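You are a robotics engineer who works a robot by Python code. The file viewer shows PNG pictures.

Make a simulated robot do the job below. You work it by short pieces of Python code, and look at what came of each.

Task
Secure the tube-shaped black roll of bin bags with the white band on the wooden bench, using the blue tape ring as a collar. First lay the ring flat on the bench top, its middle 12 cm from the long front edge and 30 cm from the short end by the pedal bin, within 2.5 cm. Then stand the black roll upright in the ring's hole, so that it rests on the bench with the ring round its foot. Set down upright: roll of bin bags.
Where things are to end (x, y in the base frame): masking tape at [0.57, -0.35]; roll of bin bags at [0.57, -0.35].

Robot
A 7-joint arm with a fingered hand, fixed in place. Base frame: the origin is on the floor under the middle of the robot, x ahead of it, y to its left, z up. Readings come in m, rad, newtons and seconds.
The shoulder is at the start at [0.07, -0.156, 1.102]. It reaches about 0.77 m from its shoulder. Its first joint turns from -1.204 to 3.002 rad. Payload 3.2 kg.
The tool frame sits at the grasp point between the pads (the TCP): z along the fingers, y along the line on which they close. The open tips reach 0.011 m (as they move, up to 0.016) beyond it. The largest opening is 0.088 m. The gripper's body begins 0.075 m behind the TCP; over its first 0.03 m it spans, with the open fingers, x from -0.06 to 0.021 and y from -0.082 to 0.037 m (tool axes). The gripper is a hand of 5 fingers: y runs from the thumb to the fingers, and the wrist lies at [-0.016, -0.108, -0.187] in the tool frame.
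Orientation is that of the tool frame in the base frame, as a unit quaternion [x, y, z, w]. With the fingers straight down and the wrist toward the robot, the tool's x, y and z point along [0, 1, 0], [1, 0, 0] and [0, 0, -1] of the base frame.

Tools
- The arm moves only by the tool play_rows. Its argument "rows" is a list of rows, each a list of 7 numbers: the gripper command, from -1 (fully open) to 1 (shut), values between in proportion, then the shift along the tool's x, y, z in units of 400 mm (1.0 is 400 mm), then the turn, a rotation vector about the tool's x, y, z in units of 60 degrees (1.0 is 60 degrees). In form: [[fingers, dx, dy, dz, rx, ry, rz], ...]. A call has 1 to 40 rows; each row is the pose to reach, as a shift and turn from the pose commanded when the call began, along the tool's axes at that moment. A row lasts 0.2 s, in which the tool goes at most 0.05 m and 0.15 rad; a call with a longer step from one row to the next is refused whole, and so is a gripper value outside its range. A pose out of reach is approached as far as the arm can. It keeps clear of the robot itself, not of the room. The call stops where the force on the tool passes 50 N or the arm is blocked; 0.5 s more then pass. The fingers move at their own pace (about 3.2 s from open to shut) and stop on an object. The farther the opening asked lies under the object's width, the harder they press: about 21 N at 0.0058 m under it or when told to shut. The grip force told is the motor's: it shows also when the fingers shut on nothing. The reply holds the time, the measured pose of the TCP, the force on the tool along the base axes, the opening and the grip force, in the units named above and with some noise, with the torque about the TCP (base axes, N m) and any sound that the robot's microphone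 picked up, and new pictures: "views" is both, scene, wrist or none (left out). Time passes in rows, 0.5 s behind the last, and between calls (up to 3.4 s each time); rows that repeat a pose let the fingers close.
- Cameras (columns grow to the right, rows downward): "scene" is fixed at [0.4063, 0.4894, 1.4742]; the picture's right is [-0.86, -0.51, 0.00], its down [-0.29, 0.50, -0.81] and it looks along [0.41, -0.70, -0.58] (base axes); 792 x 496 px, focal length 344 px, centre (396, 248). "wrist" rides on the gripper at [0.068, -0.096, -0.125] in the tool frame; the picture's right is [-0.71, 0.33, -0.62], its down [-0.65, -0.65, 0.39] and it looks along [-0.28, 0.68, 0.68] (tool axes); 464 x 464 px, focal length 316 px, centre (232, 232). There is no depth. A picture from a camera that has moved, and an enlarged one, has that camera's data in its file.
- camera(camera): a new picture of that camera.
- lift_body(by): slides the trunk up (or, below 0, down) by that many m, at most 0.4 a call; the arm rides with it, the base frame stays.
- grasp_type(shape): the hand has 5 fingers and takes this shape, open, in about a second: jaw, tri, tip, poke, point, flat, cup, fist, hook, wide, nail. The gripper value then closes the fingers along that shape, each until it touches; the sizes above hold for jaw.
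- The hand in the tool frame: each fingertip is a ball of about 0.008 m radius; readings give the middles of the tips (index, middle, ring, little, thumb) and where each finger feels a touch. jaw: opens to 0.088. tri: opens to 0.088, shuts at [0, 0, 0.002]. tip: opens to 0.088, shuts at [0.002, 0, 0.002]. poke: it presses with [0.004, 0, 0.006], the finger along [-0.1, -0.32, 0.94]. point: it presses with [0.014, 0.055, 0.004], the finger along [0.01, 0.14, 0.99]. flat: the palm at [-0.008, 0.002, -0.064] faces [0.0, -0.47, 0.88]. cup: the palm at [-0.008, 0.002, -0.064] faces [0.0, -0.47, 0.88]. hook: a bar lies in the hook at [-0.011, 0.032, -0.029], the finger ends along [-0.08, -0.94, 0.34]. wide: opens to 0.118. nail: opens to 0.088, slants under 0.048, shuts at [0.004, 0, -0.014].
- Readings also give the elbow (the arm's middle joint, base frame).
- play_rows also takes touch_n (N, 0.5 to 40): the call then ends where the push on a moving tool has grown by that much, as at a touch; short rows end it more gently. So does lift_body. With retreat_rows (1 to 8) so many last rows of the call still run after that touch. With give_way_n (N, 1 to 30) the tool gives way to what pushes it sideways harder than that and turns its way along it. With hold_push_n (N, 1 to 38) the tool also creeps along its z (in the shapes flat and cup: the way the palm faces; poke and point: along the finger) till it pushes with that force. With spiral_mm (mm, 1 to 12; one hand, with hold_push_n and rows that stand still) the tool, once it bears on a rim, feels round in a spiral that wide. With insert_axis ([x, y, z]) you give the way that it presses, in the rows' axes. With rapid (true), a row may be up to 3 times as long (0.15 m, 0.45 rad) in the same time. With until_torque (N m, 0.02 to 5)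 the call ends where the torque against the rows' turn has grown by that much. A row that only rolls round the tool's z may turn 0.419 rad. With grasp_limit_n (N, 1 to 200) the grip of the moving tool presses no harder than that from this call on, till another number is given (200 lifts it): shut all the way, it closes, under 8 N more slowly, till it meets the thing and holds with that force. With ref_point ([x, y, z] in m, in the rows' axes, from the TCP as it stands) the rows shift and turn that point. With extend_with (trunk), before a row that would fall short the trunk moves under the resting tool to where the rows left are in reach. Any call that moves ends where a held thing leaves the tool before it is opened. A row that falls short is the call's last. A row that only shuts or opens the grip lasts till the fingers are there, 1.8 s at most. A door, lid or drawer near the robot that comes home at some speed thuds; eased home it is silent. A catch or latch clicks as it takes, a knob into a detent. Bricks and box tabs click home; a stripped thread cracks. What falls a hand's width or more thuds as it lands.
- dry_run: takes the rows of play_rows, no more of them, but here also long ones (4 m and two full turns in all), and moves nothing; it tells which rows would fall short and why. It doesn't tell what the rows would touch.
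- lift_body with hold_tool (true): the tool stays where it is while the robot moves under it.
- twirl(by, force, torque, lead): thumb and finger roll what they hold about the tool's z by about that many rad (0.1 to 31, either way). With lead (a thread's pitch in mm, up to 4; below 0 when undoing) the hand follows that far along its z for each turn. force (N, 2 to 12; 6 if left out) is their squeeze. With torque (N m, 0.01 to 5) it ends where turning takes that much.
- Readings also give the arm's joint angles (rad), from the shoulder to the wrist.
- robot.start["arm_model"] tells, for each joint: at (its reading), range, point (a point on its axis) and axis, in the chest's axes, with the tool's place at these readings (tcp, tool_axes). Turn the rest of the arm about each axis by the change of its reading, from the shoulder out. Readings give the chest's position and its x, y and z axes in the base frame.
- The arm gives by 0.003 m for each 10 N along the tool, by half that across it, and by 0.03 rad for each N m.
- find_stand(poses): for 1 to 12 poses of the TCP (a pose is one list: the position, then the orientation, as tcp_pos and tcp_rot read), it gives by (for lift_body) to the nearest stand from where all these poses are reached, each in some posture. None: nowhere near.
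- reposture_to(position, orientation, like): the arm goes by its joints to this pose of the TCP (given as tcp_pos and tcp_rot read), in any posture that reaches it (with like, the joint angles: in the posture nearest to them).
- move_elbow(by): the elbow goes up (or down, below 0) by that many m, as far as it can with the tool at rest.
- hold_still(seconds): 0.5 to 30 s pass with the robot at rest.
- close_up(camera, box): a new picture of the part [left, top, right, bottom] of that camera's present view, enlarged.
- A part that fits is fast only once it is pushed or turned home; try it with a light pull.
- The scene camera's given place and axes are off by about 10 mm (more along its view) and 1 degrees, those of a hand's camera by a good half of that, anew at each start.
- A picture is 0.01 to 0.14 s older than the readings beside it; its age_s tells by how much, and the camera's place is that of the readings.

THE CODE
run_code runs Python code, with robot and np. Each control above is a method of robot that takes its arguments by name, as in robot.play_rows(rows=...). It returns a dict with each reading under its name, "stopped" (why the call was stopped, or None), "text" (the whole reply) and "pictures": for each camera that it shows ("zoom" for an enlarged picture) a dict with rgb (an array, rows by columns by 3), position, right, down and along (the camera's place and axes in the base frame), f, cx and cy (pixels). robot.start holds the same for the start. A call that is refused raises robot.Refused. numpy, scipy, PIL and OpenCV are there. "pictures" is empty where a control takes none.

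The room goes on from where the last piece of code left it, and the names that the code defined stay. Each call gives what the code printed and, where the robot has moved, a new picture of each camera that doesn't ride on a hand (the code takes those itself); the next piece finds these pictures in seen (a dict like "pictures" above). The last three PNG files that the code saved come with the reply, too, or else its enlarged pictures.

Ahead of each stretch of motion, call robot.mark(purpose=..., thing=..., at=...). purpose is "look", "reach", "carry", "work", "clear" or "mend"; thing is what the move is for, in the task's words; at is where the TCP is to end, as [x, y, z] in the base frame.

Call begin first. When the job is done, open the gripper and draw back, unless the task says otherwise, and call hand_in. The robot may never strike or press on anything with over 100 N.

Request:
begin()

```text
The code runs in /workdir/runs/start0.
time_s: 0.0
tcp_pos: [0.4004, -0.3688, 1.192]
tcp_rot: [0.707, 0.707, 0.0, 0.0]
force: [-0.8, -0.9, -0.7]
wrist_torque: [0.0, -0.02, 0.01]
opening: 0.088
grip_force: 0.1
shape: jaw
fingertips: [[0.0095, 0.0502, -0.0016], [-0.01, 0.052, 0.003], [-0.0276, 0.0507, -0.0002], [-0.0457, 0.0473, -0.0203], [0.0, -0.0531, 0.002]]
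joint angles: [2.82, 1.47, 1.189, 1.628, -1.499, -1.785, 0.155]
elbow: [0.096, -0.4005, 1.1475]
trunk travel left (down, up): [-0.727, 0.113]
chest position: [0.0003, -0.0024, 1.1019]
chest axes: [[1.0, 0.0, -0.0001], [0.0, 1.0, 0.0019], [0.0001, -0.0019, 1.0]]
at 0 s; pictures: scene
```

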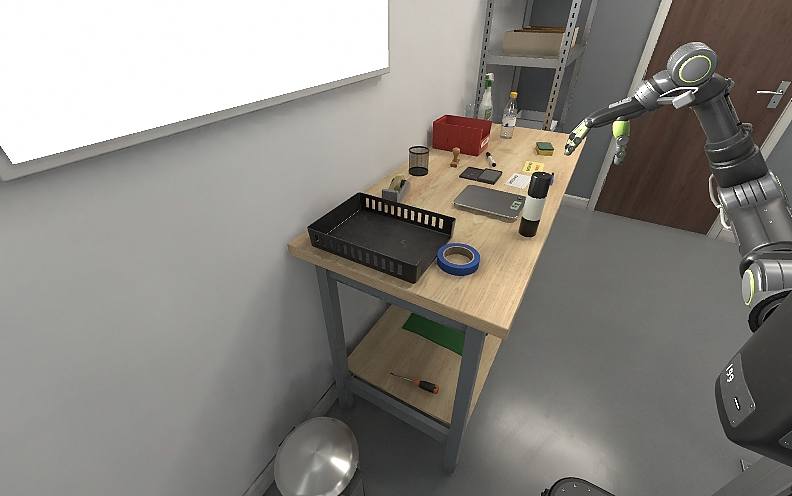

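```python
from PIL import Image
import json
S=robot.start
print({k:v for k,v in S.items() if k not in('pictures','text')})
p=S['pictures']['scene']
print({k:v for k,v in p.items() if k!='rgb'})
z=robot.close_up(camera='scene',box=[400,140,600,300])
Image.fromarray(z['pictures']['zoom']['rgb']).save('z1.png')
print({k:v for k,v in z['pictures']['zoom'].items() if k!='rgb'}, z['pictures']['zoom']['rgb'].shape)
w=robot.camera(camera='wrist')
Image.fromarray(w['pictures']['wrist']['rgb']).save('w.png')
print({k:v for k,v in w['pictures']['wrist'].items() if k!='rgb'})
z2=robot.close_up(camera='scene',box=[260,80,640,380])
Image.fromarray(z2['pictures']['zoom']['rgb']).save('z2.png')
```

```text
{'stopped': None, 'time_s': 0.0, 'tcp_pos': [0.4004, -0.3688, 1.192], 'tcp_rot': [0.707, 0.707, 0.0, 0.0], 'force': [-0.8, -0.9, -0.7], 'wrist_torque': [0.0, -0.02, 0.01], 'opening': 0.088, 'grip_force': 0.1, 'shape': 'jaw', 'fingertips': [[0.0095, 0.0502, -0.0016], [-0.01, 0.052, 0.003], [-0.0276, 0.0507, -0.0002], [-0.0457, 0.0473, -0.0203], [0.0, -0.0531, 0.002]], 'joint angles': [2.82, 1.47, 1.189, 1.628, -1.499, -1.785, 0.155], 'elbow': [0.096, -0.4005, 1.1475], 'trunk travel left (down, up)': [-0.727, 0.113], 'chest position': [0.0003, -0.0024, 1.1019], 'chest axes': [[1.0, 0.0, -0.0001], [0.0, 1.0, 0.0019], [0.0001, -0.0019, 1.0]], 'arm_model': {'at': [2.82045, 1.46974, 1.18787, 1.62909, -1.49976, -1.78495, 0.15464], 'range': [[-1.15192, 2.96706], [-0.40143, 2.56563], [-2.56563, 2.56563], [0.03491, 2.51327], [-2.86234, 2.86234], [-2.00713, 2.00713], [-3.00197, 3.00197]], 'point': [[0.0698, -0.0879, 0.0004], [0.0698, -0.1536, 0.0006], [0.0722, -0.2277, 0.0078], [0.0959, -0.3981, 0.0461], [0.1601, -0.4111, 0.1228], [0.2923, -0.3796, 0.2772], [0.3254, -0.3797, 0.2333]], 'axis': [[0.0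, -1.0, 0.0019], [0.9489, -0.0006, -0.3155], [0.0318, -0.9947, 0.0976], [-0.7629, 0.0389, 0.6454], [0.6428, 0.1527, 0.7507], [0.1233, -0.9878, 0.0954], [0.6022, -0.0019, -0.7983]], 'slides': [False, False, False, False, False, False, False], 'tcp': [0.4002, -0.3639, 0.0904], 'tool_axes': [[-0.0005, 1.0, -0.0027], [1.0, 0.0005, 0.0005], [0.0005, -0.0027, -1.0]]}}
{'position': array([0.4063, 0.4894, 1.4742]), 'right': array([-0.8629, -0.5053,  0.    ]), 'down': array([-0.2937,  0.5016, -0.8137]), 'along': array([ 0.4112, -0.7022, -0.5813]), 'f': 344.4, 'cx': 396.0, 'cy': 248.0, 'age_s': 0.082}
{'position': array([0.4063, 0.4894, 1.4742]), 'right': array([-0.8629, -0.5053,  0.    ]), 'down': array([-0.2937,  0.5016, -0.8137]), 'along': array([ 0.4112, -0.7022, -0.5813]), 'f': 1067.7, 'cx': 73.6, 'cy': 334.8, 'age_s': 0.082} (496, 792, 3)
{'position': array([ 0.3044, -0.3011,  1.3163]), 'right': array([ 0.3312, -0.7086,  0.623 ]), 'down': array([-0.6542, -0.6482, -0.3897]), 'along': array([ 0.68  , -0.2785, -0.6783]), 'f': 316.4, 'cx': 232.0, 'cy': 232.0, 'age_s': 0.086}
at 0 s; pictures: z1.png, w.png, z2.png
```

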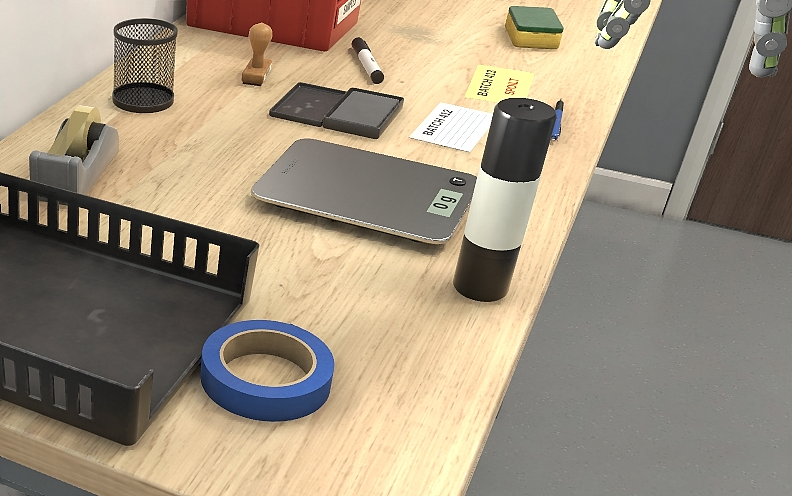

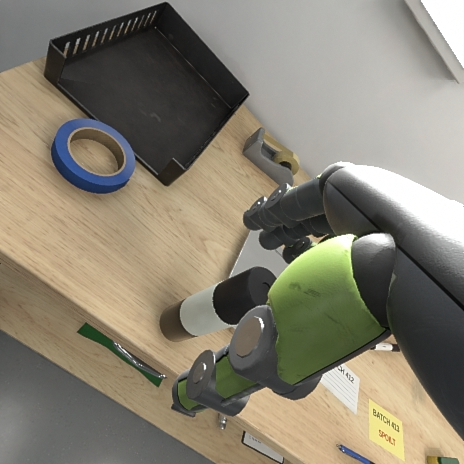

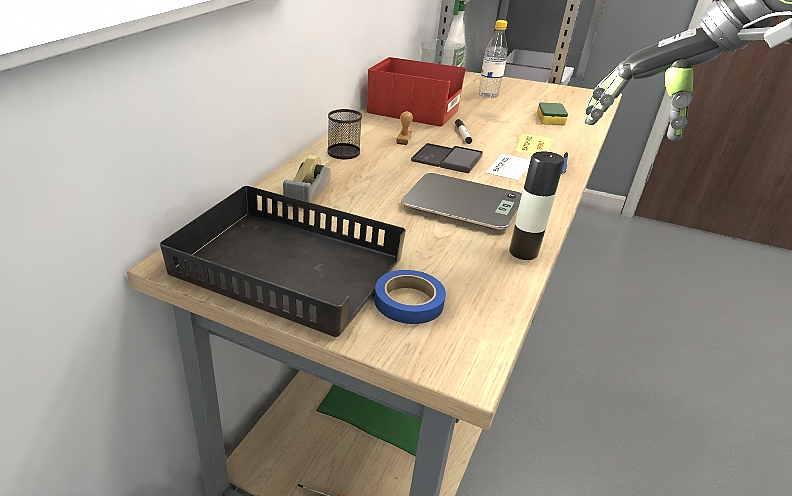

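```python
def zoom(cam,box,name):
    z=robot.close_up(camera=cam,box=box)['pictures']['zoom']
    Image.fromarray(z['rgb']).save(name); print(name,z['rgb'].shape,z['f'],z['cx'],z['cy'])
    return z
def ray(p,u,v):
    d=np.array(p['along'])+np.array(p['right'])*(u-p['cx'])/p['f']+np.array(p['down'])*(v-p['cy'])/p['f']
    return np.array(p['position']),d/np.linalg.norm(d)
def onz(p,u,v,z):
    o,d=ray(p,u,v); return o+d*(z-o[2])/d[2]
def proj(p,X):
    d=np.array(X)-np.array(p['position']); a=d@np.array(p['along'])
    return np.stack([p['cx']+p['f']*(d@np.array(p['right']))/a,p['cy']+p['f']*(d@np.array(p['down']))/a],-1)
def tri(*rs):
    A=np.zeros((3,3));b=np.zeros(3)
    for o,d in rs:
        M=np.eye(3)-np.outer(d,d);A+=M;b+=M@o
    X=np.linalg.solve(A,b)
    return X,[np.linalg.norm(np.cross(X-o,d)) for o,d in rs]
sA=zoom('scene',[390,205,530,293],'a.png')
wA=zoom('wrist',[30,40,210,220],'b.png')
sB=zoom('scene',[470,160,610,248],'c.png')
```

```text
a.png (496, 792, 3) 1941.3 35.3 242.4
b.png (464, 464, 3) 815.5 520.7 494.9
c.png (496, 792, 3) 1941.3 -415.6 496.0
at 0 s; pictures: a.png, b.png, c.png
```

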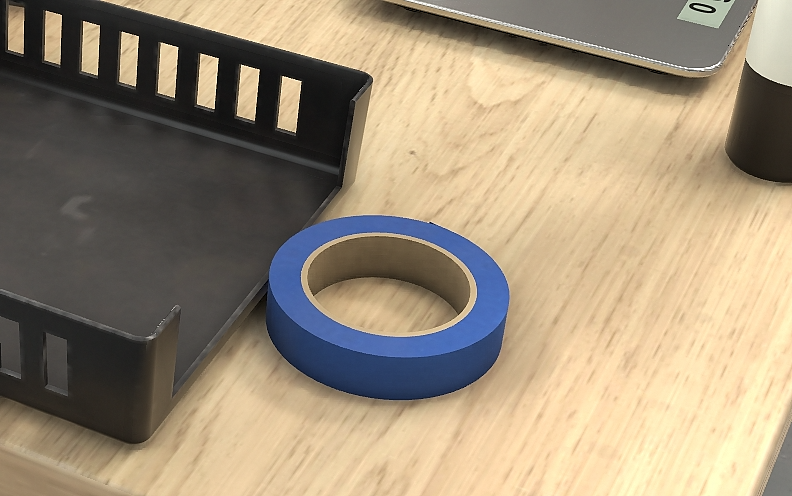

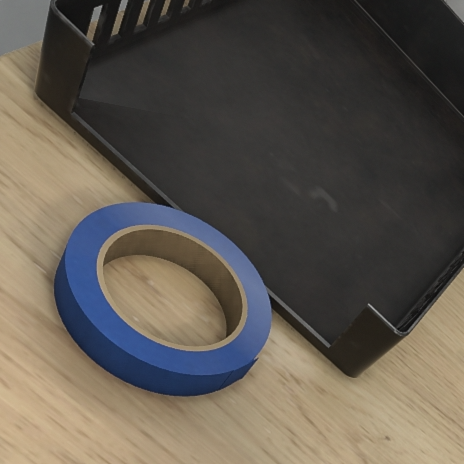

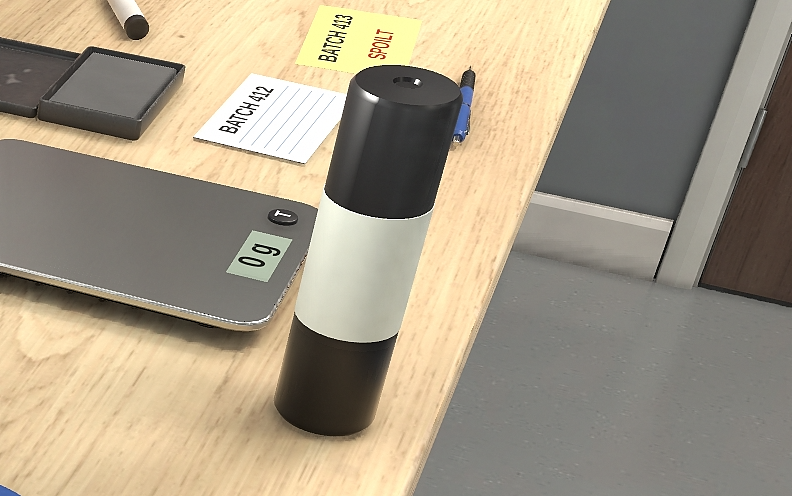

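```python
wB=zoom('wrist',[140,220,300,380],'a.png')
wC=zoom('wrist',[304,304,464,464],'b.png')
sC=zoom('scene',[270,200,530,363],'c.png')
print('ring top',tri(ray(sA,389,284),ray(wA,172,288)))
print('tray corner top',tri(ray(sA,178,307),ray(wA,93,44)))
print('tray corner2 top',tri(ray(sA,354,99),ray(wA,370,305)))
print('tray corner bottom',tri(ray(sA,145,442),ray(wA,37,94)))
print('tape tab',tri(ray(sA,431,223),ray(wA,258,358)))
```

```text
a.png (464, 464, 3) 917.5 266.8 34.8
b.png (464, 464, 3) 917.5 -208.8 -208.8
c.png (496, 792, 3) 1048.1 383.8 146.1
ring top (array([ 0.62715797, -0.21573733,  0.93315361]), [np.float64(0.0029042362491647116), np.float64(0.002904236249164762)])
tray corner top (array([ 0.68341773, -0.10464259,  0.97309014]), [np.float64(0.0011849928695950535), np.float64(0.0011849928695949281)])
tray corner2 top (array([ 0.68475743, -0.29986359,  0.97223627]), [np.float64(0.0019176996986765527), np.float64(0.001917699698676586)])
tray corner bottom (array([ 0.68589141, -0.08367326,  0.91220316]), [np.float64(0.0011267223255196008), np.float64(0.0011267223255195975)])
tape tab (array([ 0.6292672 , -0.27383743,  0.93262427]), [np.float64(0.0021219306451129316), np.float64(0.0021219306451132273)])
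at 0 s; pictures: a.png, b.png, c.png
```

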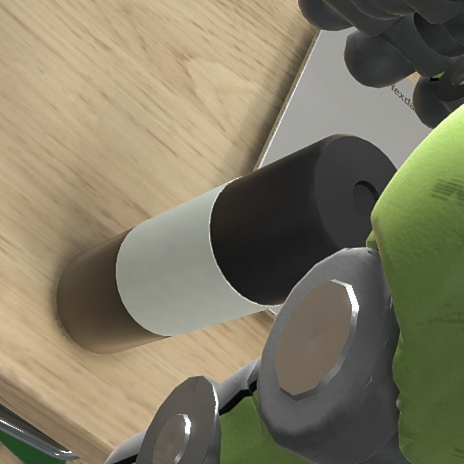

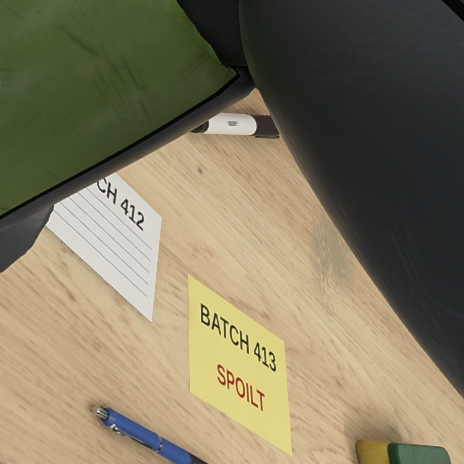

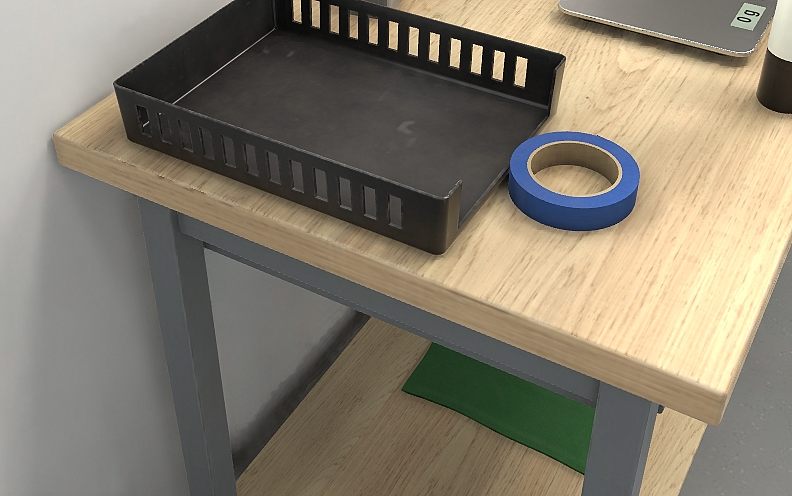

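```python
np.set_printoptions(precision=4,suppress=True)
print('roll top',tri(ray(sB,406,82),ray(wB,367,196)))
print('white card corner front/far',tri(ray(sB,249,73),ray(wC,161,217)))
print('yellow',tri(ray(sB,320,6),ray(wC,285,340)),tri(ray(sB,420,20),ray(wC,292,457)),tri(ray(sB,296,62),ray(wC,188,275)))
print('pen',tri(ray(sB,457,141),ray(wC,99,411)))
for zt in(0.90,0.91):
    print(zt)
    for n,(p,u,v) in dict(corner=(sC,724,394),fe=(sC,791,215),fe2=(sB,412,470),fe3=(sB,605,0),short=(sC,54,134),short2=(sC,400,268)).items(): print(n,onz(p,u,v,zt))
    print('scale corner',onz(sB,262,326,zt+0.015),onz(sB,0,266,zt+0.015))
    print('roll base',onz(sB,275,403,zt),onz(sB,377,415,zt),onz(sB,325,436,zt))
    print('wrist edge',onz(w['pictures']['wrist'],0,250,zt),onz(w['pictures']['wrist'],160,362,zt),onz(w['pictures']['wrist'],0,73,zt),onz(w['pictures']['wrist'],44,57,zt))
for u,v in[(269,280),(510,295),(307,277),(472,291),(380,215),(395,357)]: print(onz(sA,u,v,0.933))
```

```text
roll top (array([ 0.5049, -0.4568,  1.0945]), [np.float64(0.00308584505201465), np.float64(0.00308584505201444)])
white card corner front/far (array([ 0.6571, -0.8963,  0.9018]), [np.float64(0.0042044045131993555), np.float64(0.00420440451319898)])
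yellow (array([ 0.6462, -1.0653,  0.8988]), [np.float64(0.00287088049155779), np.float64(0.0028708804915579997)]) (array([ 0.5715, -1.0788,  0.8956]), [np.float64(0.005161524682906226), np.float64(0.005161524682906208)]) (array([ 0.6321, -0.932 ,  0.9023]), [np.float64(0.004552474670179645), np.float64(0.004552474670179465)])
pen (array([ 0.5029, -0.8352,  0.9099]), [np.float64(0.004557552362386506), np.float64(0.004557552362386739)])
0.9
corner [ 0.452  -0.0654  0.9   ]
fe [ 0.4575 -0.2935  0.9   ]
fe2 [ 0.4539 -0.4411  0.9   ]
fe3 [ 0.4564 -1.196   0.9   ]
short [ 1.0952 -0.0618  0.9   ]
short2 [ 0.7153 -0.0642  0.9   ]
scale corner [ 0.5551 -0.522   0.915 ] [ 0.7076 -0.5137  0.915 ]
roll base [ 0.5316 -0.4698  0.9   ] [ 0.4809 -0.4856  0.9   ] [ 0.5003 -0.4506  0.9   ]
wrist edge [ 0.4483 -0.2276  0.9   ] [ 0.447 -0.464  0.9  ] [ 0.6439 -0.0499  0.9   ] [ 0.7268 -0.0507  0.9   ]
0.91
corner [ 0.4513 -0.0557  0.91  ]
fe [ 0.4566 -0.2799  0.91  ]
fe2 [ 0.4531 -0.4249  0.91  ]
fe3 [ 0.4555 -1.1666  0.91  ]
short [ 1.0832 -0.0522  0.91  ]
short2 [ 0.7099 -0.0545  0.91  ]
scale corner [ 0.5524 -0.5039  0.925 ] [ 0.7022 -0.4958  0.925 ]
roll base [ 0.5294 -0.4531  0.91  ] [ 0.4796 -0.4686  0.91  ] [ 0.4987 -0.4343  0.91  ]
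wrist edge [ 0.4448 -0.2294  0.91  ] [ 0.4436 -0.4601  0.91  ] [ 0.6357 -0.0559  0.91  ] [ 0.7166 -0.0567  0.91  ]
[ 0.6797 -0.1934  0.933 ]
[ 0.5787 -0.2391  0.933 ]
[ 0.6654 -0.2046  0.933 ]
[ 0.595  -0.2332  0.933 ]
[ 0.6553 -0.2695  0.933 ]
[ 0.6075 -0.1695  0.933 ]
at 0 s; pictures: none, as the robot has not moved
```

```python
from scipy.spatial.transform import Rotation as Rot
def Rdown(yaw_deg):
    a=np.radians(yaw_deg); y=np.array([np.cos(a),np.sin(a),0]); z=np.array([0,0,-1.]); x=np.cross(y,z)
    return Rot.from_matrix(np.stack([x,y,z],1))
for yaw in(-10,-20,-30):
    R=Rdown(yaw); yv=R.as_matrix()[:,1]
    P=[np.array([.627,-.216,.92])-.047*yv,np.array([.57,-.352,.92])-.047*yv,np.array([.505,-.459,1.06]),np.array([.505,-.459,1.14]),np.array([.57,-.352,1.11])]
    print(yaw,robot.find_stand(poses=[list(map(float,p))+list(map(float,R.as_quat())) for p in P])['text'])
robot.mark(purpose='reach',thing='blue tape ring',at=[0.583,-0.200,0.921])
r=robot.grasp_type(shape='tri'); print(r['text'])
zoom('scene',[540,60,720,173],'a.png')
w=robot.camera(camera='wrist'); Image.fromarray(w['pictures']['wrist']['rgb']).save('w.png')
```

```text
-10 by: 0.1
-20 by: 0.1
-30 by: 0.1
time_s: 0.9
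tcp_pos: [0.4, -0.3691, 1.1924]
tcp_rot: [0.707, 0.707, 0.0, 0.0]
force: [-0.2, -0.3, 0.6]
wrist_torque: [0.0, -0.01, -0.02]
opening: 0.0881
grip_force: 0.1
shape: tri
fingertips: [[0.01, 0.0498, -0.001], [-0.01, 0.052, 0.003], [-0.0288, -0.0052, -0.045], [-0.0416, -0.0071, -0.0483], [0.0, -0.0531, 0.002]]
joint angles: [2.82, 1.47, 1.189, 1.627, -1.499, -1.785, 0.154]
elbow: [0.096, -0.4005, 1.1475]
trunk travel left (down, up): [-0.727, 0.113]
chest position: [0.0002, -0.0023, 1.1019]
chest axes: [[1.0, 0.0, -0.0001], [0.0, 1.0, 0.002], [0.0001, -0.002, 1.0]]
a.png (496, 792, 3) 1511.8 -631.1 825.2
at 1 s; pictures: scene, a.png, w.png
```

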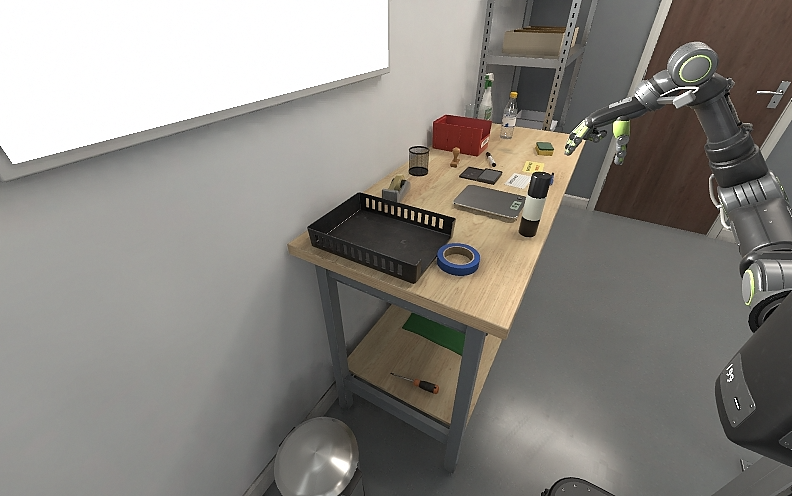

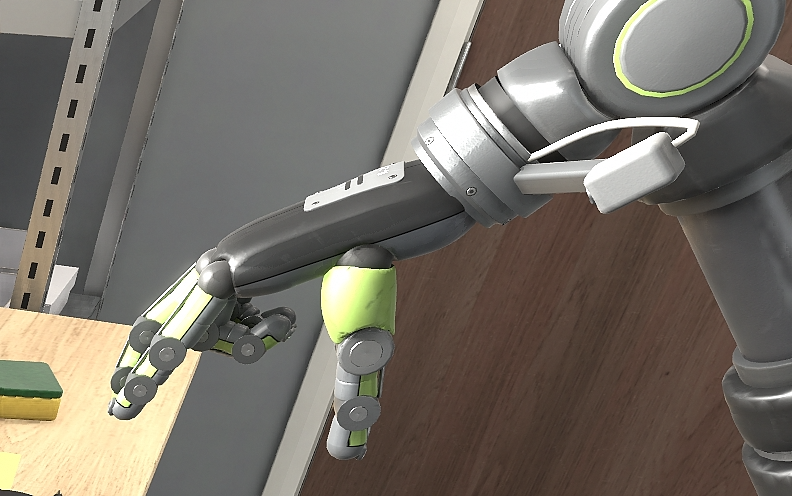

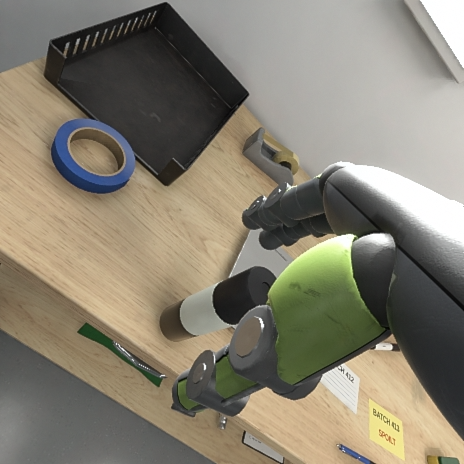

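```python
cmdP=np.array([0.4,-0.369,1.192]); cmdR=Rdown(0)
def mkrows(poses,P0=None,R0=None):
    P0=cmdP if P0 is None else P0; R0=cmdR if R0 is None else R0
    out=[]
    for g,P,R in poses:
        d=R0.inv().apply(np.array(P)-P0)/0.4; rv=(R0.inv()*R).as_rotvec()/np.radians(60)
        out.append([float(g)]+[float(x) for x in d]+[float(x) for x in rv])
    return out
for yaw in(0,-10,-20,-30):
    R=Rdown(yaw); yv=R.as_matrix()[:,1]
    P=[np.array([.627,-.216,1.0])-.047*yv,np.array([.627,-.216,.92])-.047*yv,np.array([.57,-.352,.92])-.047*yv,np.array([.52,-.352,1.13]),np.array([.505,-.459,1.13]),np.array([.505,-.459,1.07]),np.array([.57,-.352,1.12]),np.array([.57,-.352,1.07])]
    print(yaw,robot.dry_run(rows=mkrows([(0,p,R) for p in P]))['text'])
    print([robot.find_stand(poses=[list(map(float,p))+list(map(float,R.as_quat()))])['text'] for p in P])
```

```text
0 every row is in reach
fingertips at the last pose, as now bent (base frame): [[0.62, -0.34, 1.07], [0.622, -0.36, 1.066], [0.565, -0.379, 1.113], [0.563, -0.392, 1.117], [0.517, -0.35, 1.067]]
['by: 0.0', 'by: 0.0', 'by: 0.0', 'by: 0.1', 'by: 0.1', 'by: 0.1', 'by: 0.1', 'by: 0.1']
-10 every row is in reach
fingertips at the last pose, as now bent (base frame): [[0.621, -0.349, 1.07], [0.62, -0.369, 1.066], [0.56, -0.378, 1.113], [0.556, -0.39, 1.117], [0.518, -0.341, 1.067]]
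['by: 0.0', 'by: 0.0', 'by: 0.0', 'by: 0.0', 'by: 0.1', 'by: 0.1', 'by: 0.1', 'by: 0.1']
-20 every row is in reach
fingertips at the last pose, as now bent (base frame): [[0.621, -0.358, 1.07], [0.616, -0.377, 1.066], [0.556, -0.376, 1.113], [0.549, -0.387, 1.117], [0.521, -0.332, 1.067]]
['by: 0.0', 'by: 0.0', 'by: 0.0', 'by: 0.0', 'by: 0.1', 'by: 0.1', 'by: 0.1', 'by: 0.1']
-30 every row is in reach
fingertips at the last pose, as now bent (base frame): [[0.619, -0.367, 1.07], [0.61, -0.385, 1.066], [0.552, -0.373, 1.113], [0.543, -0.383, 1.117], [0.524, -0.324, 1.067]]
['by: 0.0', 'by: 0.0', 'by: 0.0', 'by: 0.0', 'by: 0.1', 'by: 0.1', 'by: 0.1', 'by: 0.1']
at 1 s; pictures: scene
```

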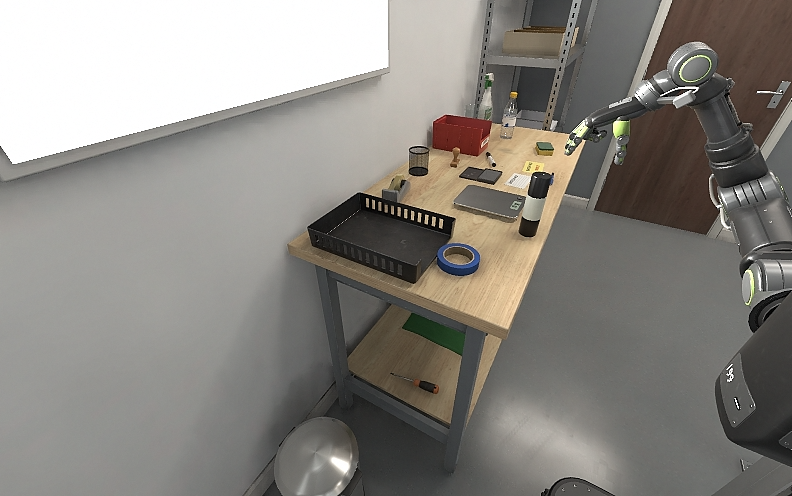

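```python
from scipy.spatial.transform import Slerp
from scipy.special import comb
cmdG=-1.0
def gof(op): return 1-2*op/0.088
def path(ctrl,R1=None,g1=None,step=0.035,nmin=3):
    """Bezier from the commanded pose through control points, eased."""
    C=np.array([cmdP]+[np.array(c,float) for c in ctrl]); n=len(C)-1
    t=np.linspace(0,1,400); B=sum(comb(n,i)*((1-t)**(n-i)*t**i)[:,None]*C[i] for i in range(n+1))
    s=np.r_[0,np.cumsum(np.linalg.norm(np.diff(B,axis=0),axis=1))]; L=s[-1]
    R1=cmdR if R1 is None else R1; g1=cmdG if g1 is None else g1
    ang=(cmdR.inv()*R1).magnitude()
    N=max(nmin,int(np.ceil(1.5*L/step)),int(np.ceil(1.5*ang/0.13)))
    sl=Slerp([0,1],Rot.concatenate([cmdR,R1])); out=[]
    for k in range(1,N+1):
        u=k/N; e=u*u*(3-2*u)
        P=np.array([np.interp(e*L,s,B[:,j]) for j in range(3)])
        out.append((cmdG+(g1-cmdG)*min(1,u*1.3),P,sl(e)))
    return out
def play(poses,**kw):
    global cmdP,cmdR,cmdG,last
    r=robot.play_rows(rows=mkrows(poses),**kw); last=r
    cmdG=poses[-1][0]
    if r['stopped'] is None: cmdP=np.array(poses[-1][1]); cmdR=poses[-1][2]
    else: cmdP=np.array(r['tcp_pos']); cmdR=Rot.from_quat(r['tcp_rot'])
    print(r['text']); return r
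Rg=Rdown(-20); yv=Rg.as_matrix()[:,1]; xv=Rg.as_matrix()[:,0]
pre=np.array([.627,-.216,0.985])-.047*yv
robot.mark(purpose='reach',thing='blue tape ring',at=[float(x) for x in pre])
r=play(path([[0.52,-0.22,1.15],pre],Rg,gof(0.046),step=0.045))
w1=robot.camera(camera='wrist')['pictures']['wrist']; Image.fromarray(w1['rgb']).resize((928,928),Image.LANCZOS).save('w.png')
s1=zoom('scene',[390,180,560,286],'a.png')
```

```text
time_s: 4.5
tcp_pos: [0.5833, -0.1973, 0.9842]
tcp_rot: [0.819, 0.574, -0.001, 0.001]
force: [-0.3, 0.4, 0.3]
wrist_torque: [-0.01, -0.01, -0.01]
opening: 0.0439
grip_force: 0.1
shape: tri
fingertips: [[0.0097, 0.0279, 0.0028], [-0.0087, 0.0301, 0.003], [-0.0276, -0.0038, -0.0464], [-0.0423, -0.0066, -0.054], [-0.0003, -0.0323, 0.0022]]
joint angles: [2.189, 0.906, 1.007, 1.677, -1.799, -1.166, 1.147]
elbow: [0.2179, -0.3355, 1.192]
joints allow a turn about the tool's z of: [1.571, -1.745]
trunk travel left (down, up): [-0.727, 0.113]
chest position: [-0.0003, -0.0009, 1.1017]
chest axes: [[1.0, 0.0, -0.0008], [0.0, 1.0, 0.0013], [0.0008, -0.0013, 1.0]]
a.png (496, 792, 3) 1604.7 28.0 317.9
at 4 s; pictures: scene, w.png, a.png
```

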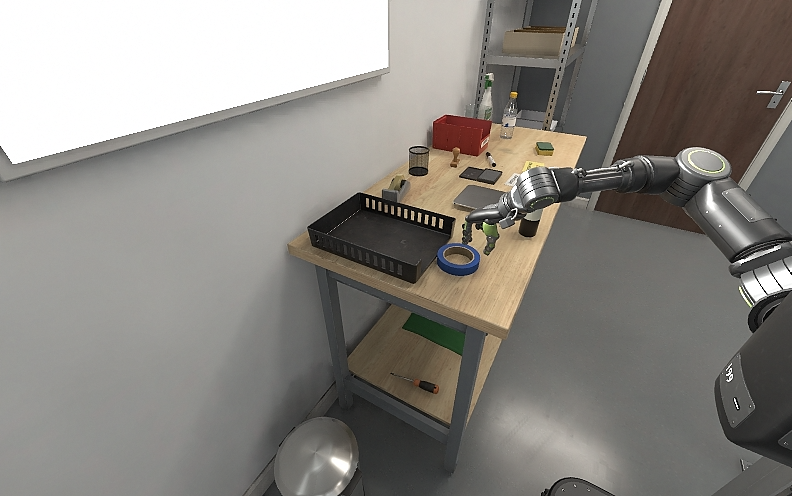

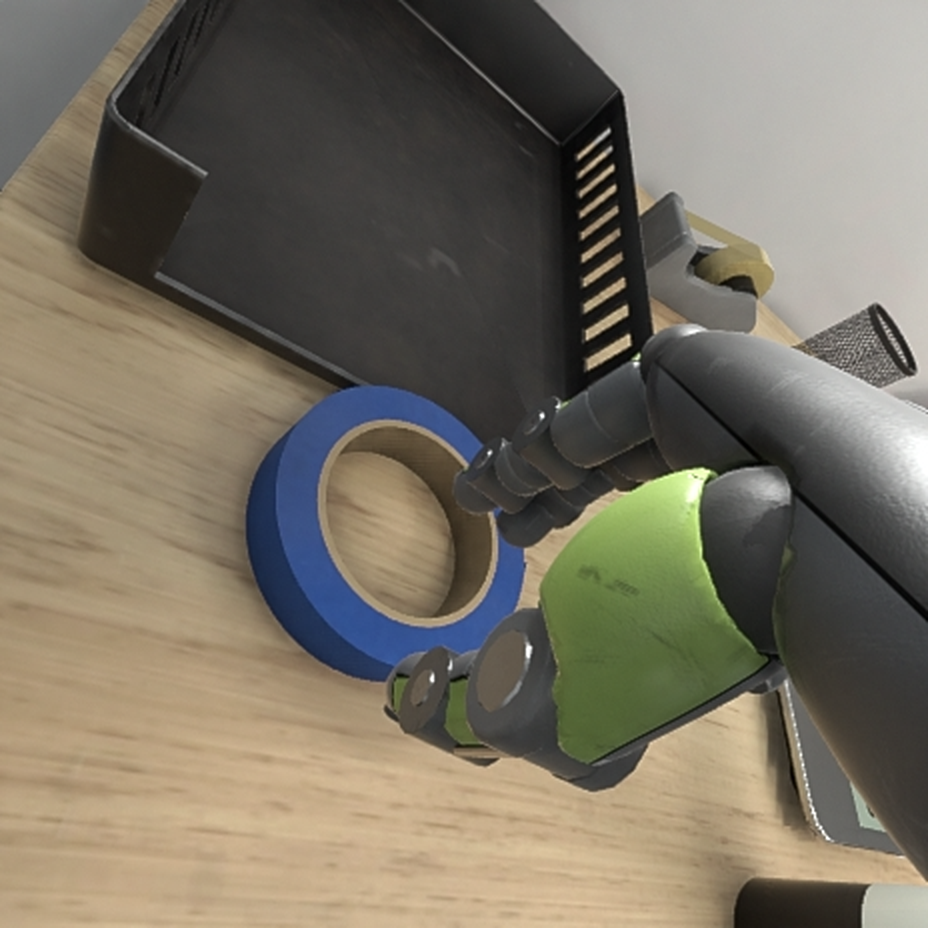

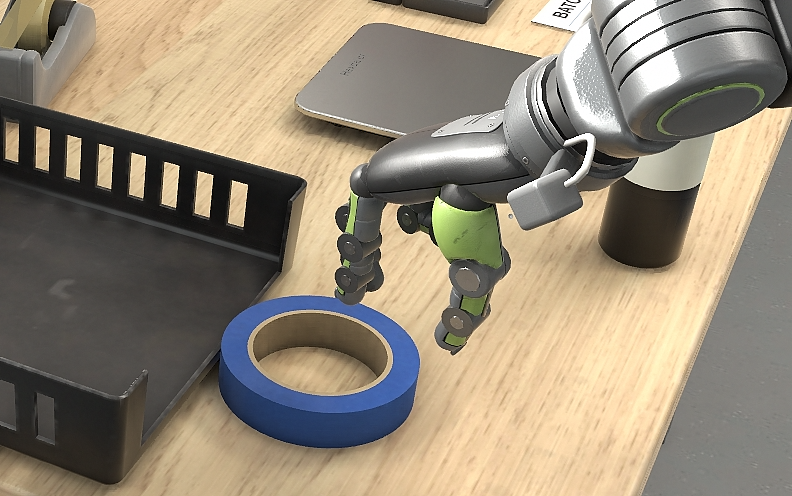

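```python
import cv2
from scipy.optimize import least_squares
def bluemask(p):
    a=p['rgb'].astype(int); return ((a[...,2]-a[...,0])>12)&(a[...,2]-a[...,1]>8)
def inner_contour(p):
    m=bluemask(p).astype(np.uint8); cs,h=cv2.findContours(m,cv2.RETR_CCOMP,cv2.CHAIN_APPROX_NONE)
    holes=[c for c,hh in zip(cs,h[0]) if hh[3]>=0]
    return max(holes,key=cv2.contourArea)[:,0,:].astype(float)
def circfit(P):
    A=np.c_[2*P[:,0],2*P[:,1],np.ones(len(P))]; s=np.linalg.lstsq(A,(P[:,:2]**2).sum(1),rcond=None)[0]
    r=np.sqrt(s[2]+s[0]**2+s[1]**2); return np.r_[s[:2],r,np.std(np.linalg.norm(P[:,:2]-s[:2],axis=1))]
wz=zoom('wrist',[110,180,280,350],'b.png')
cs={'sA':(sA,inner_contour(sA)),'wA':(wA,inner_contour(wA)),'w1':(w1,np.array([(385,420),(350,431),(327,457),(317,500),(326,550),(352,592),(390,619),(430,627),(470,612),(493,577),(498,545),(420,427),(450,447)])/2.)}
for z in(0.925,0.93,0.935,0.94):
    print(z,{k:circfit(np.array([onz(p,u,v,z) for u,v in c])) for k,(p,c) in cs.items()})
Rm=Rot.from_quat(r['tcp_rot']);T=np.array(r['tcp_pos'])+Rm.apply(r['fingertips'])
print(proj(s1,T),proj(w1,T)*2)
print('tray',tri(ray(w1,208/2,174/2),ray(wA,93,44)),tri(ray(w1,208/2,174/2),ray(sA,178,307)))
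```

```text
b.png (464, 464, 3) 863.5 333.0 141.9
0.925 {'sA': array([ 0.6344, -0.2303,  0.0415,  0.0002]), 'wA': array([ 0.633 , -0.2144,  0.0419,  0.0002]), 'w1': array([ 0.6289, -0.2166,  0.0418,  0.0003])}
0.93 {'sA': array([ 0.6324, -0.2238,  0.0411,  0.0002]), 'wA': array([ 0.6288, -0.2155,  0.0414,  0.0002]), 'w1': array([ 0.6259, -0.2135,  0.0407,  0.0003])}
0.935 {'sA': array([ 0.6303, -0.2172,  0.0407,  0.0002]), 'wA': array([ 0.6246, -0.2166,  0.0408,  0.0002]), 'w1': array([ 0.6228, -0.2104,  0.0395,  0.0002])}
0.94 {'sA': array([ 0.6282, -0.2107,  0.0404,  0.0002]), 'wA': array([ 0.6204, -0.2177,  0.0403,  0.0002]), 'w1': array([ 0.6197, -0.2073,  0.0384,  0.0002])}
[[345.5587 309.7985]
 [365.1694 295.6239]
 [451.8664 232.2311]
 [476.5473 212.154 ]
 [448.4466 353.8872]] [[466.6942 481.606 ]
 [511.044  515.418 ]
 [673.7393 601.2537]
 [742.4653 642.1511]
 [414.3368 680.1462]]
tray (array([ 0.6852, -0.1028,  0.9687]), [np.float64(0.0008964219415751033), np.float64(0.000896421941574976)]) (array([ 0.6826, -0.1036,  0.9726]), [np.float64(0.0023431241079423567), np.float64(0.002343124107942291)])
at 4 s; pictures: b.png
```

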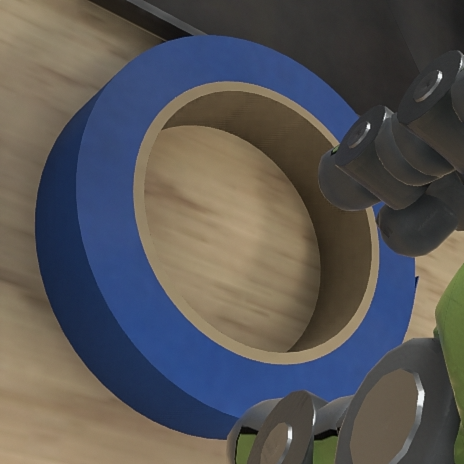

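```python
def corr(p,e):
    A=np.stack([p['right'],p['down'],p['along']],1); A2=A@Rot.from_rotvec(e[3:]).as_matrix()
    q=dict(p); q['position']=np.array(p['position'])+A@e[:3]; q['right'],q['down'],q['along']=A2.T; return q
w0=w['pictures']['wrist']
feats=[[('s',sA,178,307),('w',wA,93,44),('w',w1,104,87)],
       [('s',sA,354,99),('w',wA,370,305)],
       [('s',sA,431,223),('w',wA,258,358),('w',wz,418,277)],
       [('s',sB,406,82),('w',wB,367,196)],
       [('s',sB,249,73),('w',wC,161,217)],
       [('s',sB,320,6),('w',wC,285,340)],
       [('s',sB,420,20),('w',wC,292,457)],
       [('s',sB,296,62),('w',wC,188,275)],
       [('s',sA,68,207),('w',wA,322,193),('w',w1,221,128)]]
X0=[tri(*[ray(p,u,v) for _,p,u,v in f])[0] for f in feats]
rim_wz=np.array([(222,81),(180,93),(150,125),(134,185),(145,250),(180,310),(230,352),(285,365),(335,348),(368,305),(379,250),(270,92),(310,118)],float)
circs=[('s',sA,cs['sA'][1][::30]),('w',wA,cs['wA'][1][::30]),('w',wz,rim_wz)]
bot=[('w',wz,np.array([(190,125),(240,138),(285,177),(312,225),(320,275),(308,325)],float)),('s',sA,np.array([(330,286),(378,277),(420,285),(450,305)],float))]
known=[('s',s1,T[0],349,292,4),('s',s1,T[4],449,340,4),('w',wz,T[0],347,181,6),('w',wz,T[1],408,227,6)]
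def res(x):
    E={'s':x[:6],'w':x[6:12]}; c=x[12:18]; X=x[18:].reshape(-1,3); o=[]
    o+=list(x[:3]/np.array([.006,.006,.01]))+list(x[3:6]/.012)+list(x[6:9]/.004)+list(x[9:12]/.007)
    for f,Xi in zip(feats,X):
        for k,p,u,v in f: o+=list((proj(corr(p,E[k]),Xi)-[u,v])/p['f']/(0.0015 if k=='s' else .003))
    for k,p,pts in circs:
        q=corr(p,E[k]); o+=[(np.linalg.norm(onz(q,u,v,c[2])[:2]-c[:2])-c[3])/.0015 for u,v in pts]
    for k,p,pts in bot:
        q=corr(p,E[k]); o+=[(np.linalg.norm(onz(q,u,v,c[4])[:2]-c[:2])-c[5])/.0015 for u,v in pts]
    o+=[(c[3]-c[5]-.0027)/.0005]
    o+=[(X[i,2]-c[4])/.002 for i in(4,5,6,7)]
    for k,p,Xk,u,v,sg in known: o+=list((proj(corr(p,E[k]),Xk)-[u,v])/sg)
    return np.array(o)
sol=least_squares(res,np.r_[np.zeros(12),.627,-.215,.93,.041,.906,.038,np.ravel(X0)])
x=sol.x; Es,Ew=x[:6],x[6:12]; print(sol.cost,Es,Ew,x[12:18],x[18:].reshape(-1,3),sep='\n')
print(np.sqrt(np.diag(np.linalg.inv(sol.jac.T@sol.jac)))[12:18])
zt=x[16]
for n,(p,u,v) in dict(corner=(sC,724,394),fe=(sC,791,215),fe2=(sB,412,470),fe3=(sB,605,0),short=(sC,54,134),short2=(sC,400,268)).items(): print(n,onz(corr(p,Es),u,v,zt))
print([onz(corr(w0,Ew),u,v,zt) for u,v in[(0,250),(160,362),(0,73),(44,57)]],onz(corr(w1,Ew),0,95,zt))
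```

```text
7.300870396713841
[-0.0053  0.0071 -0.0085 -0.0003  0.0023  0.003 ]
[-0.0018 -0.0029  0.0001 -0.0002 -0.0019 -0.0049]
[ 0.6289 -0.2119  0.9287  0.041   0.9032  0.0383]
[[ 0.6846 -0.0997  0.9687]
 [ 0.685  -0.2955  0.9683]
 [ 0.6301 -0.2695  0.9278]
 [ 0.5035 -0.4522  1.0927]
 [ 0.6538 -0.8858  0.9032]
 [ 0.6412 -1.0478  0.9032]
 [ 0.566  -1.0563  0.9026]
 [ 0.629  -0.9217  0.9034]
 [ 0.8039 -0.2181  0.9081]]
[0.0014 0.002  0.0021 0.0003 0.0023 0.0006]
corner [ 0.4491 -0.0485  0.9032]
fe [ 0.4537 -0.2746  0.9032]
fe2 [ 0.4495 -0.4207  0.9032]
fe3 [ 0.4493 -1.1675  0.9032]
short [ 1.0877 -0.0477  0.9032]
short2 [ 0.7103 -0.0484  0.9032]
[array([ 0.4467, -0.2254,  0.9032]), array([ 0.4465, -0.46  ,  0.9032]), array([ 0.6395, -0.0488,  0.9032]), array([ 0.7213, -0.0494,  0.9032])] [ 0.6985 -0.0477  0.9032]
at 4 s; pictures: none, as the robot has not moved
```

```python
ringC=np.array([.6285,-.2125,0.918]); gp=ringC-.045*yv
robot.mark(purpose='reach',thing='blue tape ring',at=[float(x) for x in gp])
ps=path([gp],step=0.02)
ps+=[(1.0,gp,Rg)]*2
r=play(ps,grasp_limit_n=15)
w2=robot.camera(camera='wrist')['pictures']['wrist']; Image.fromarray(w2['rgb']).resize((928,928),Image.LANCZOS).save('w.png')
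s2=zoom('scene',[390,190,560,296],'a.png')
```

```text
time_s: 8.7
tcp_pos: [0.5872, -0.1944, 0.918]
tcp_rot: [0.819, 0.574, -0.001, 0.0]
force: [-0.9, 0.0, -0.7]
mean force: [0.18, 0.08, -0.05]
wrist_torque: [0.0, 0.03, 0.01]
opening: 0.008
grip_force: 14.9
shape: tri
fingertips: [[0.0082, 0.0074, 0.001], [-0.0089, 0.0082, 0.0024], [-0.028, -0.0039, -0.0518], [-0.0407, -0.0075, -0.0566], [-0.0007, -0.0206, 0.0014]]
touch: [[0.0111, 0.0032, 0.0009], [-0.0099, 0.0023, 0.003], -, -, [0.0001, -0.0157, 0.002]]
joint angles: [2.091, 0.878, 0.923, 1.689, -1.906, -1.037, 1.269]
elbow: [0.2308, -0.3341, 1.1733]
joints allow a turn about the tool's z of: [1.571, -1.92]
trunk travel left (down, up): [-0.727, 0.113]
chest position: [-0.0002, -0.001, 1.1017]
chest axes: [[1.0, 0.0, -0.001], [0.0, 1.0, 0.0014], [0.001, -0.0014, 1.0]]
a.png (496, 792, 3) 1604.7 28.0 271.3
at 9 s; pictures: scene, w.png, a.png
```

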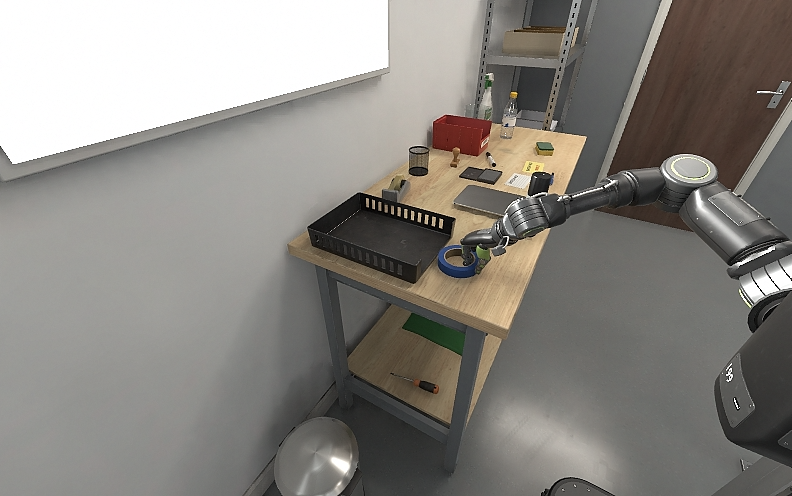

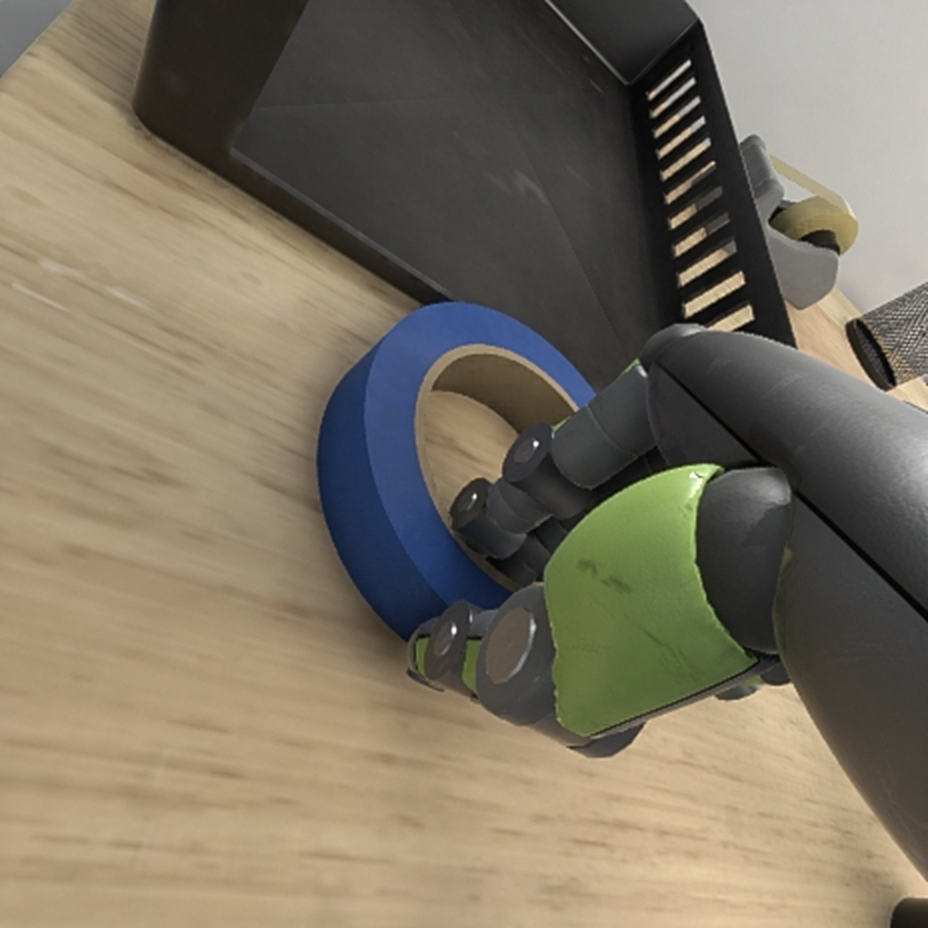

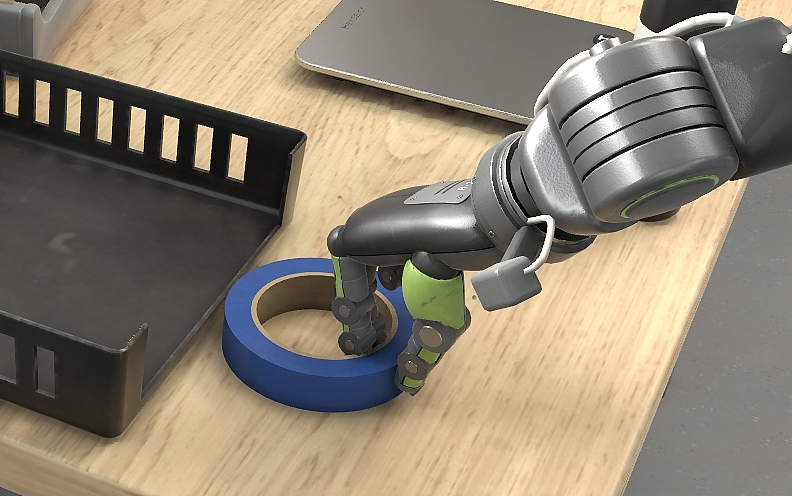

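```python
q=corr(w2,Ew)
pts=np.array([(480,344),(445,355),(422,382),(414,425),(420,475),(440,517),(520,357),(555,381),(578,407)])/2
c=circfit(np.array([onz(q,u,v,.9285) for u,v in pts])); print(c)
off=np.r_[c[:2]-np.array(r['tcp_pos'][:2]),0]; print(off,off@xv,off@yv)
goal=np.array([.57,-.35,0.918])-off
ab=goal+[0,0,.008]
robot.mark(purpose='carry',thing='blue tape ring',at=[float(x) for x in goal])
r=play(path([gp+[-.008,0,.05],goal+[0,0,.055],ab],step=0.028))
w3=robot.camera(camera='wrist')['pictures']['wrist']; Image.fromarray(w3['rgb']).resize((928,928),Image.LANCZOS).save('w.png')
s3=zoom('scene',[420,160,590,266],'a.png')
```

```text
[ 0.6239 -0.2041  0.041   0.0003]
[ 0.0367 -0.0097  0.    ] 0.003427931187132409 0.03775756678320576
time_s: 11.2
tcp_pos: [0.5329, -0.3387, 0.9259]
tcp_rot: [0.819, 0.574, -0.001, 0.0]
force: [0.9, -0.2, -1.2]
wrist_torque: [-0.01, 0.03, 0.02]
opening: 0.0081
grip_force: 14.9
shape: tri
fingertips: [[0.0082, 0.0074, 0.001], [-0.0089, 0.0082, 0.0024], [-0.0276, -0.0037, -0.0559], [-0.042, -0.0065, -0.0594], [0.0, -0.0209, 0.0028]]
touch: [[0.0109, 0.0036, 0.0013], [-0.0103, 0.0037, 0.0025], -, -, [0.001, -0.0145, 0.0034]]
joint angles: [2.262, 1.386, 0.845, 1.801, -1.946, -1.04, 0.86]
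elbow: [0.1344, -0.3964, 1.1287]
joints allow a turn about the tool's z of: [2.094, -1.745]
trunk travel left (down, up): [-0.727, 0.113]
chest position: [0.0, -0.002, 1.1007]
chest axes: [[1.0, 0.0, -0.0007], [0.0, 1.0, 0.0019], [0.0007, -0.0019, 1.0]]
a.png (496, 792, 3) 1604.7 -111.8 411.1
at 11 s; pictures: scene, w.png, a.png
```

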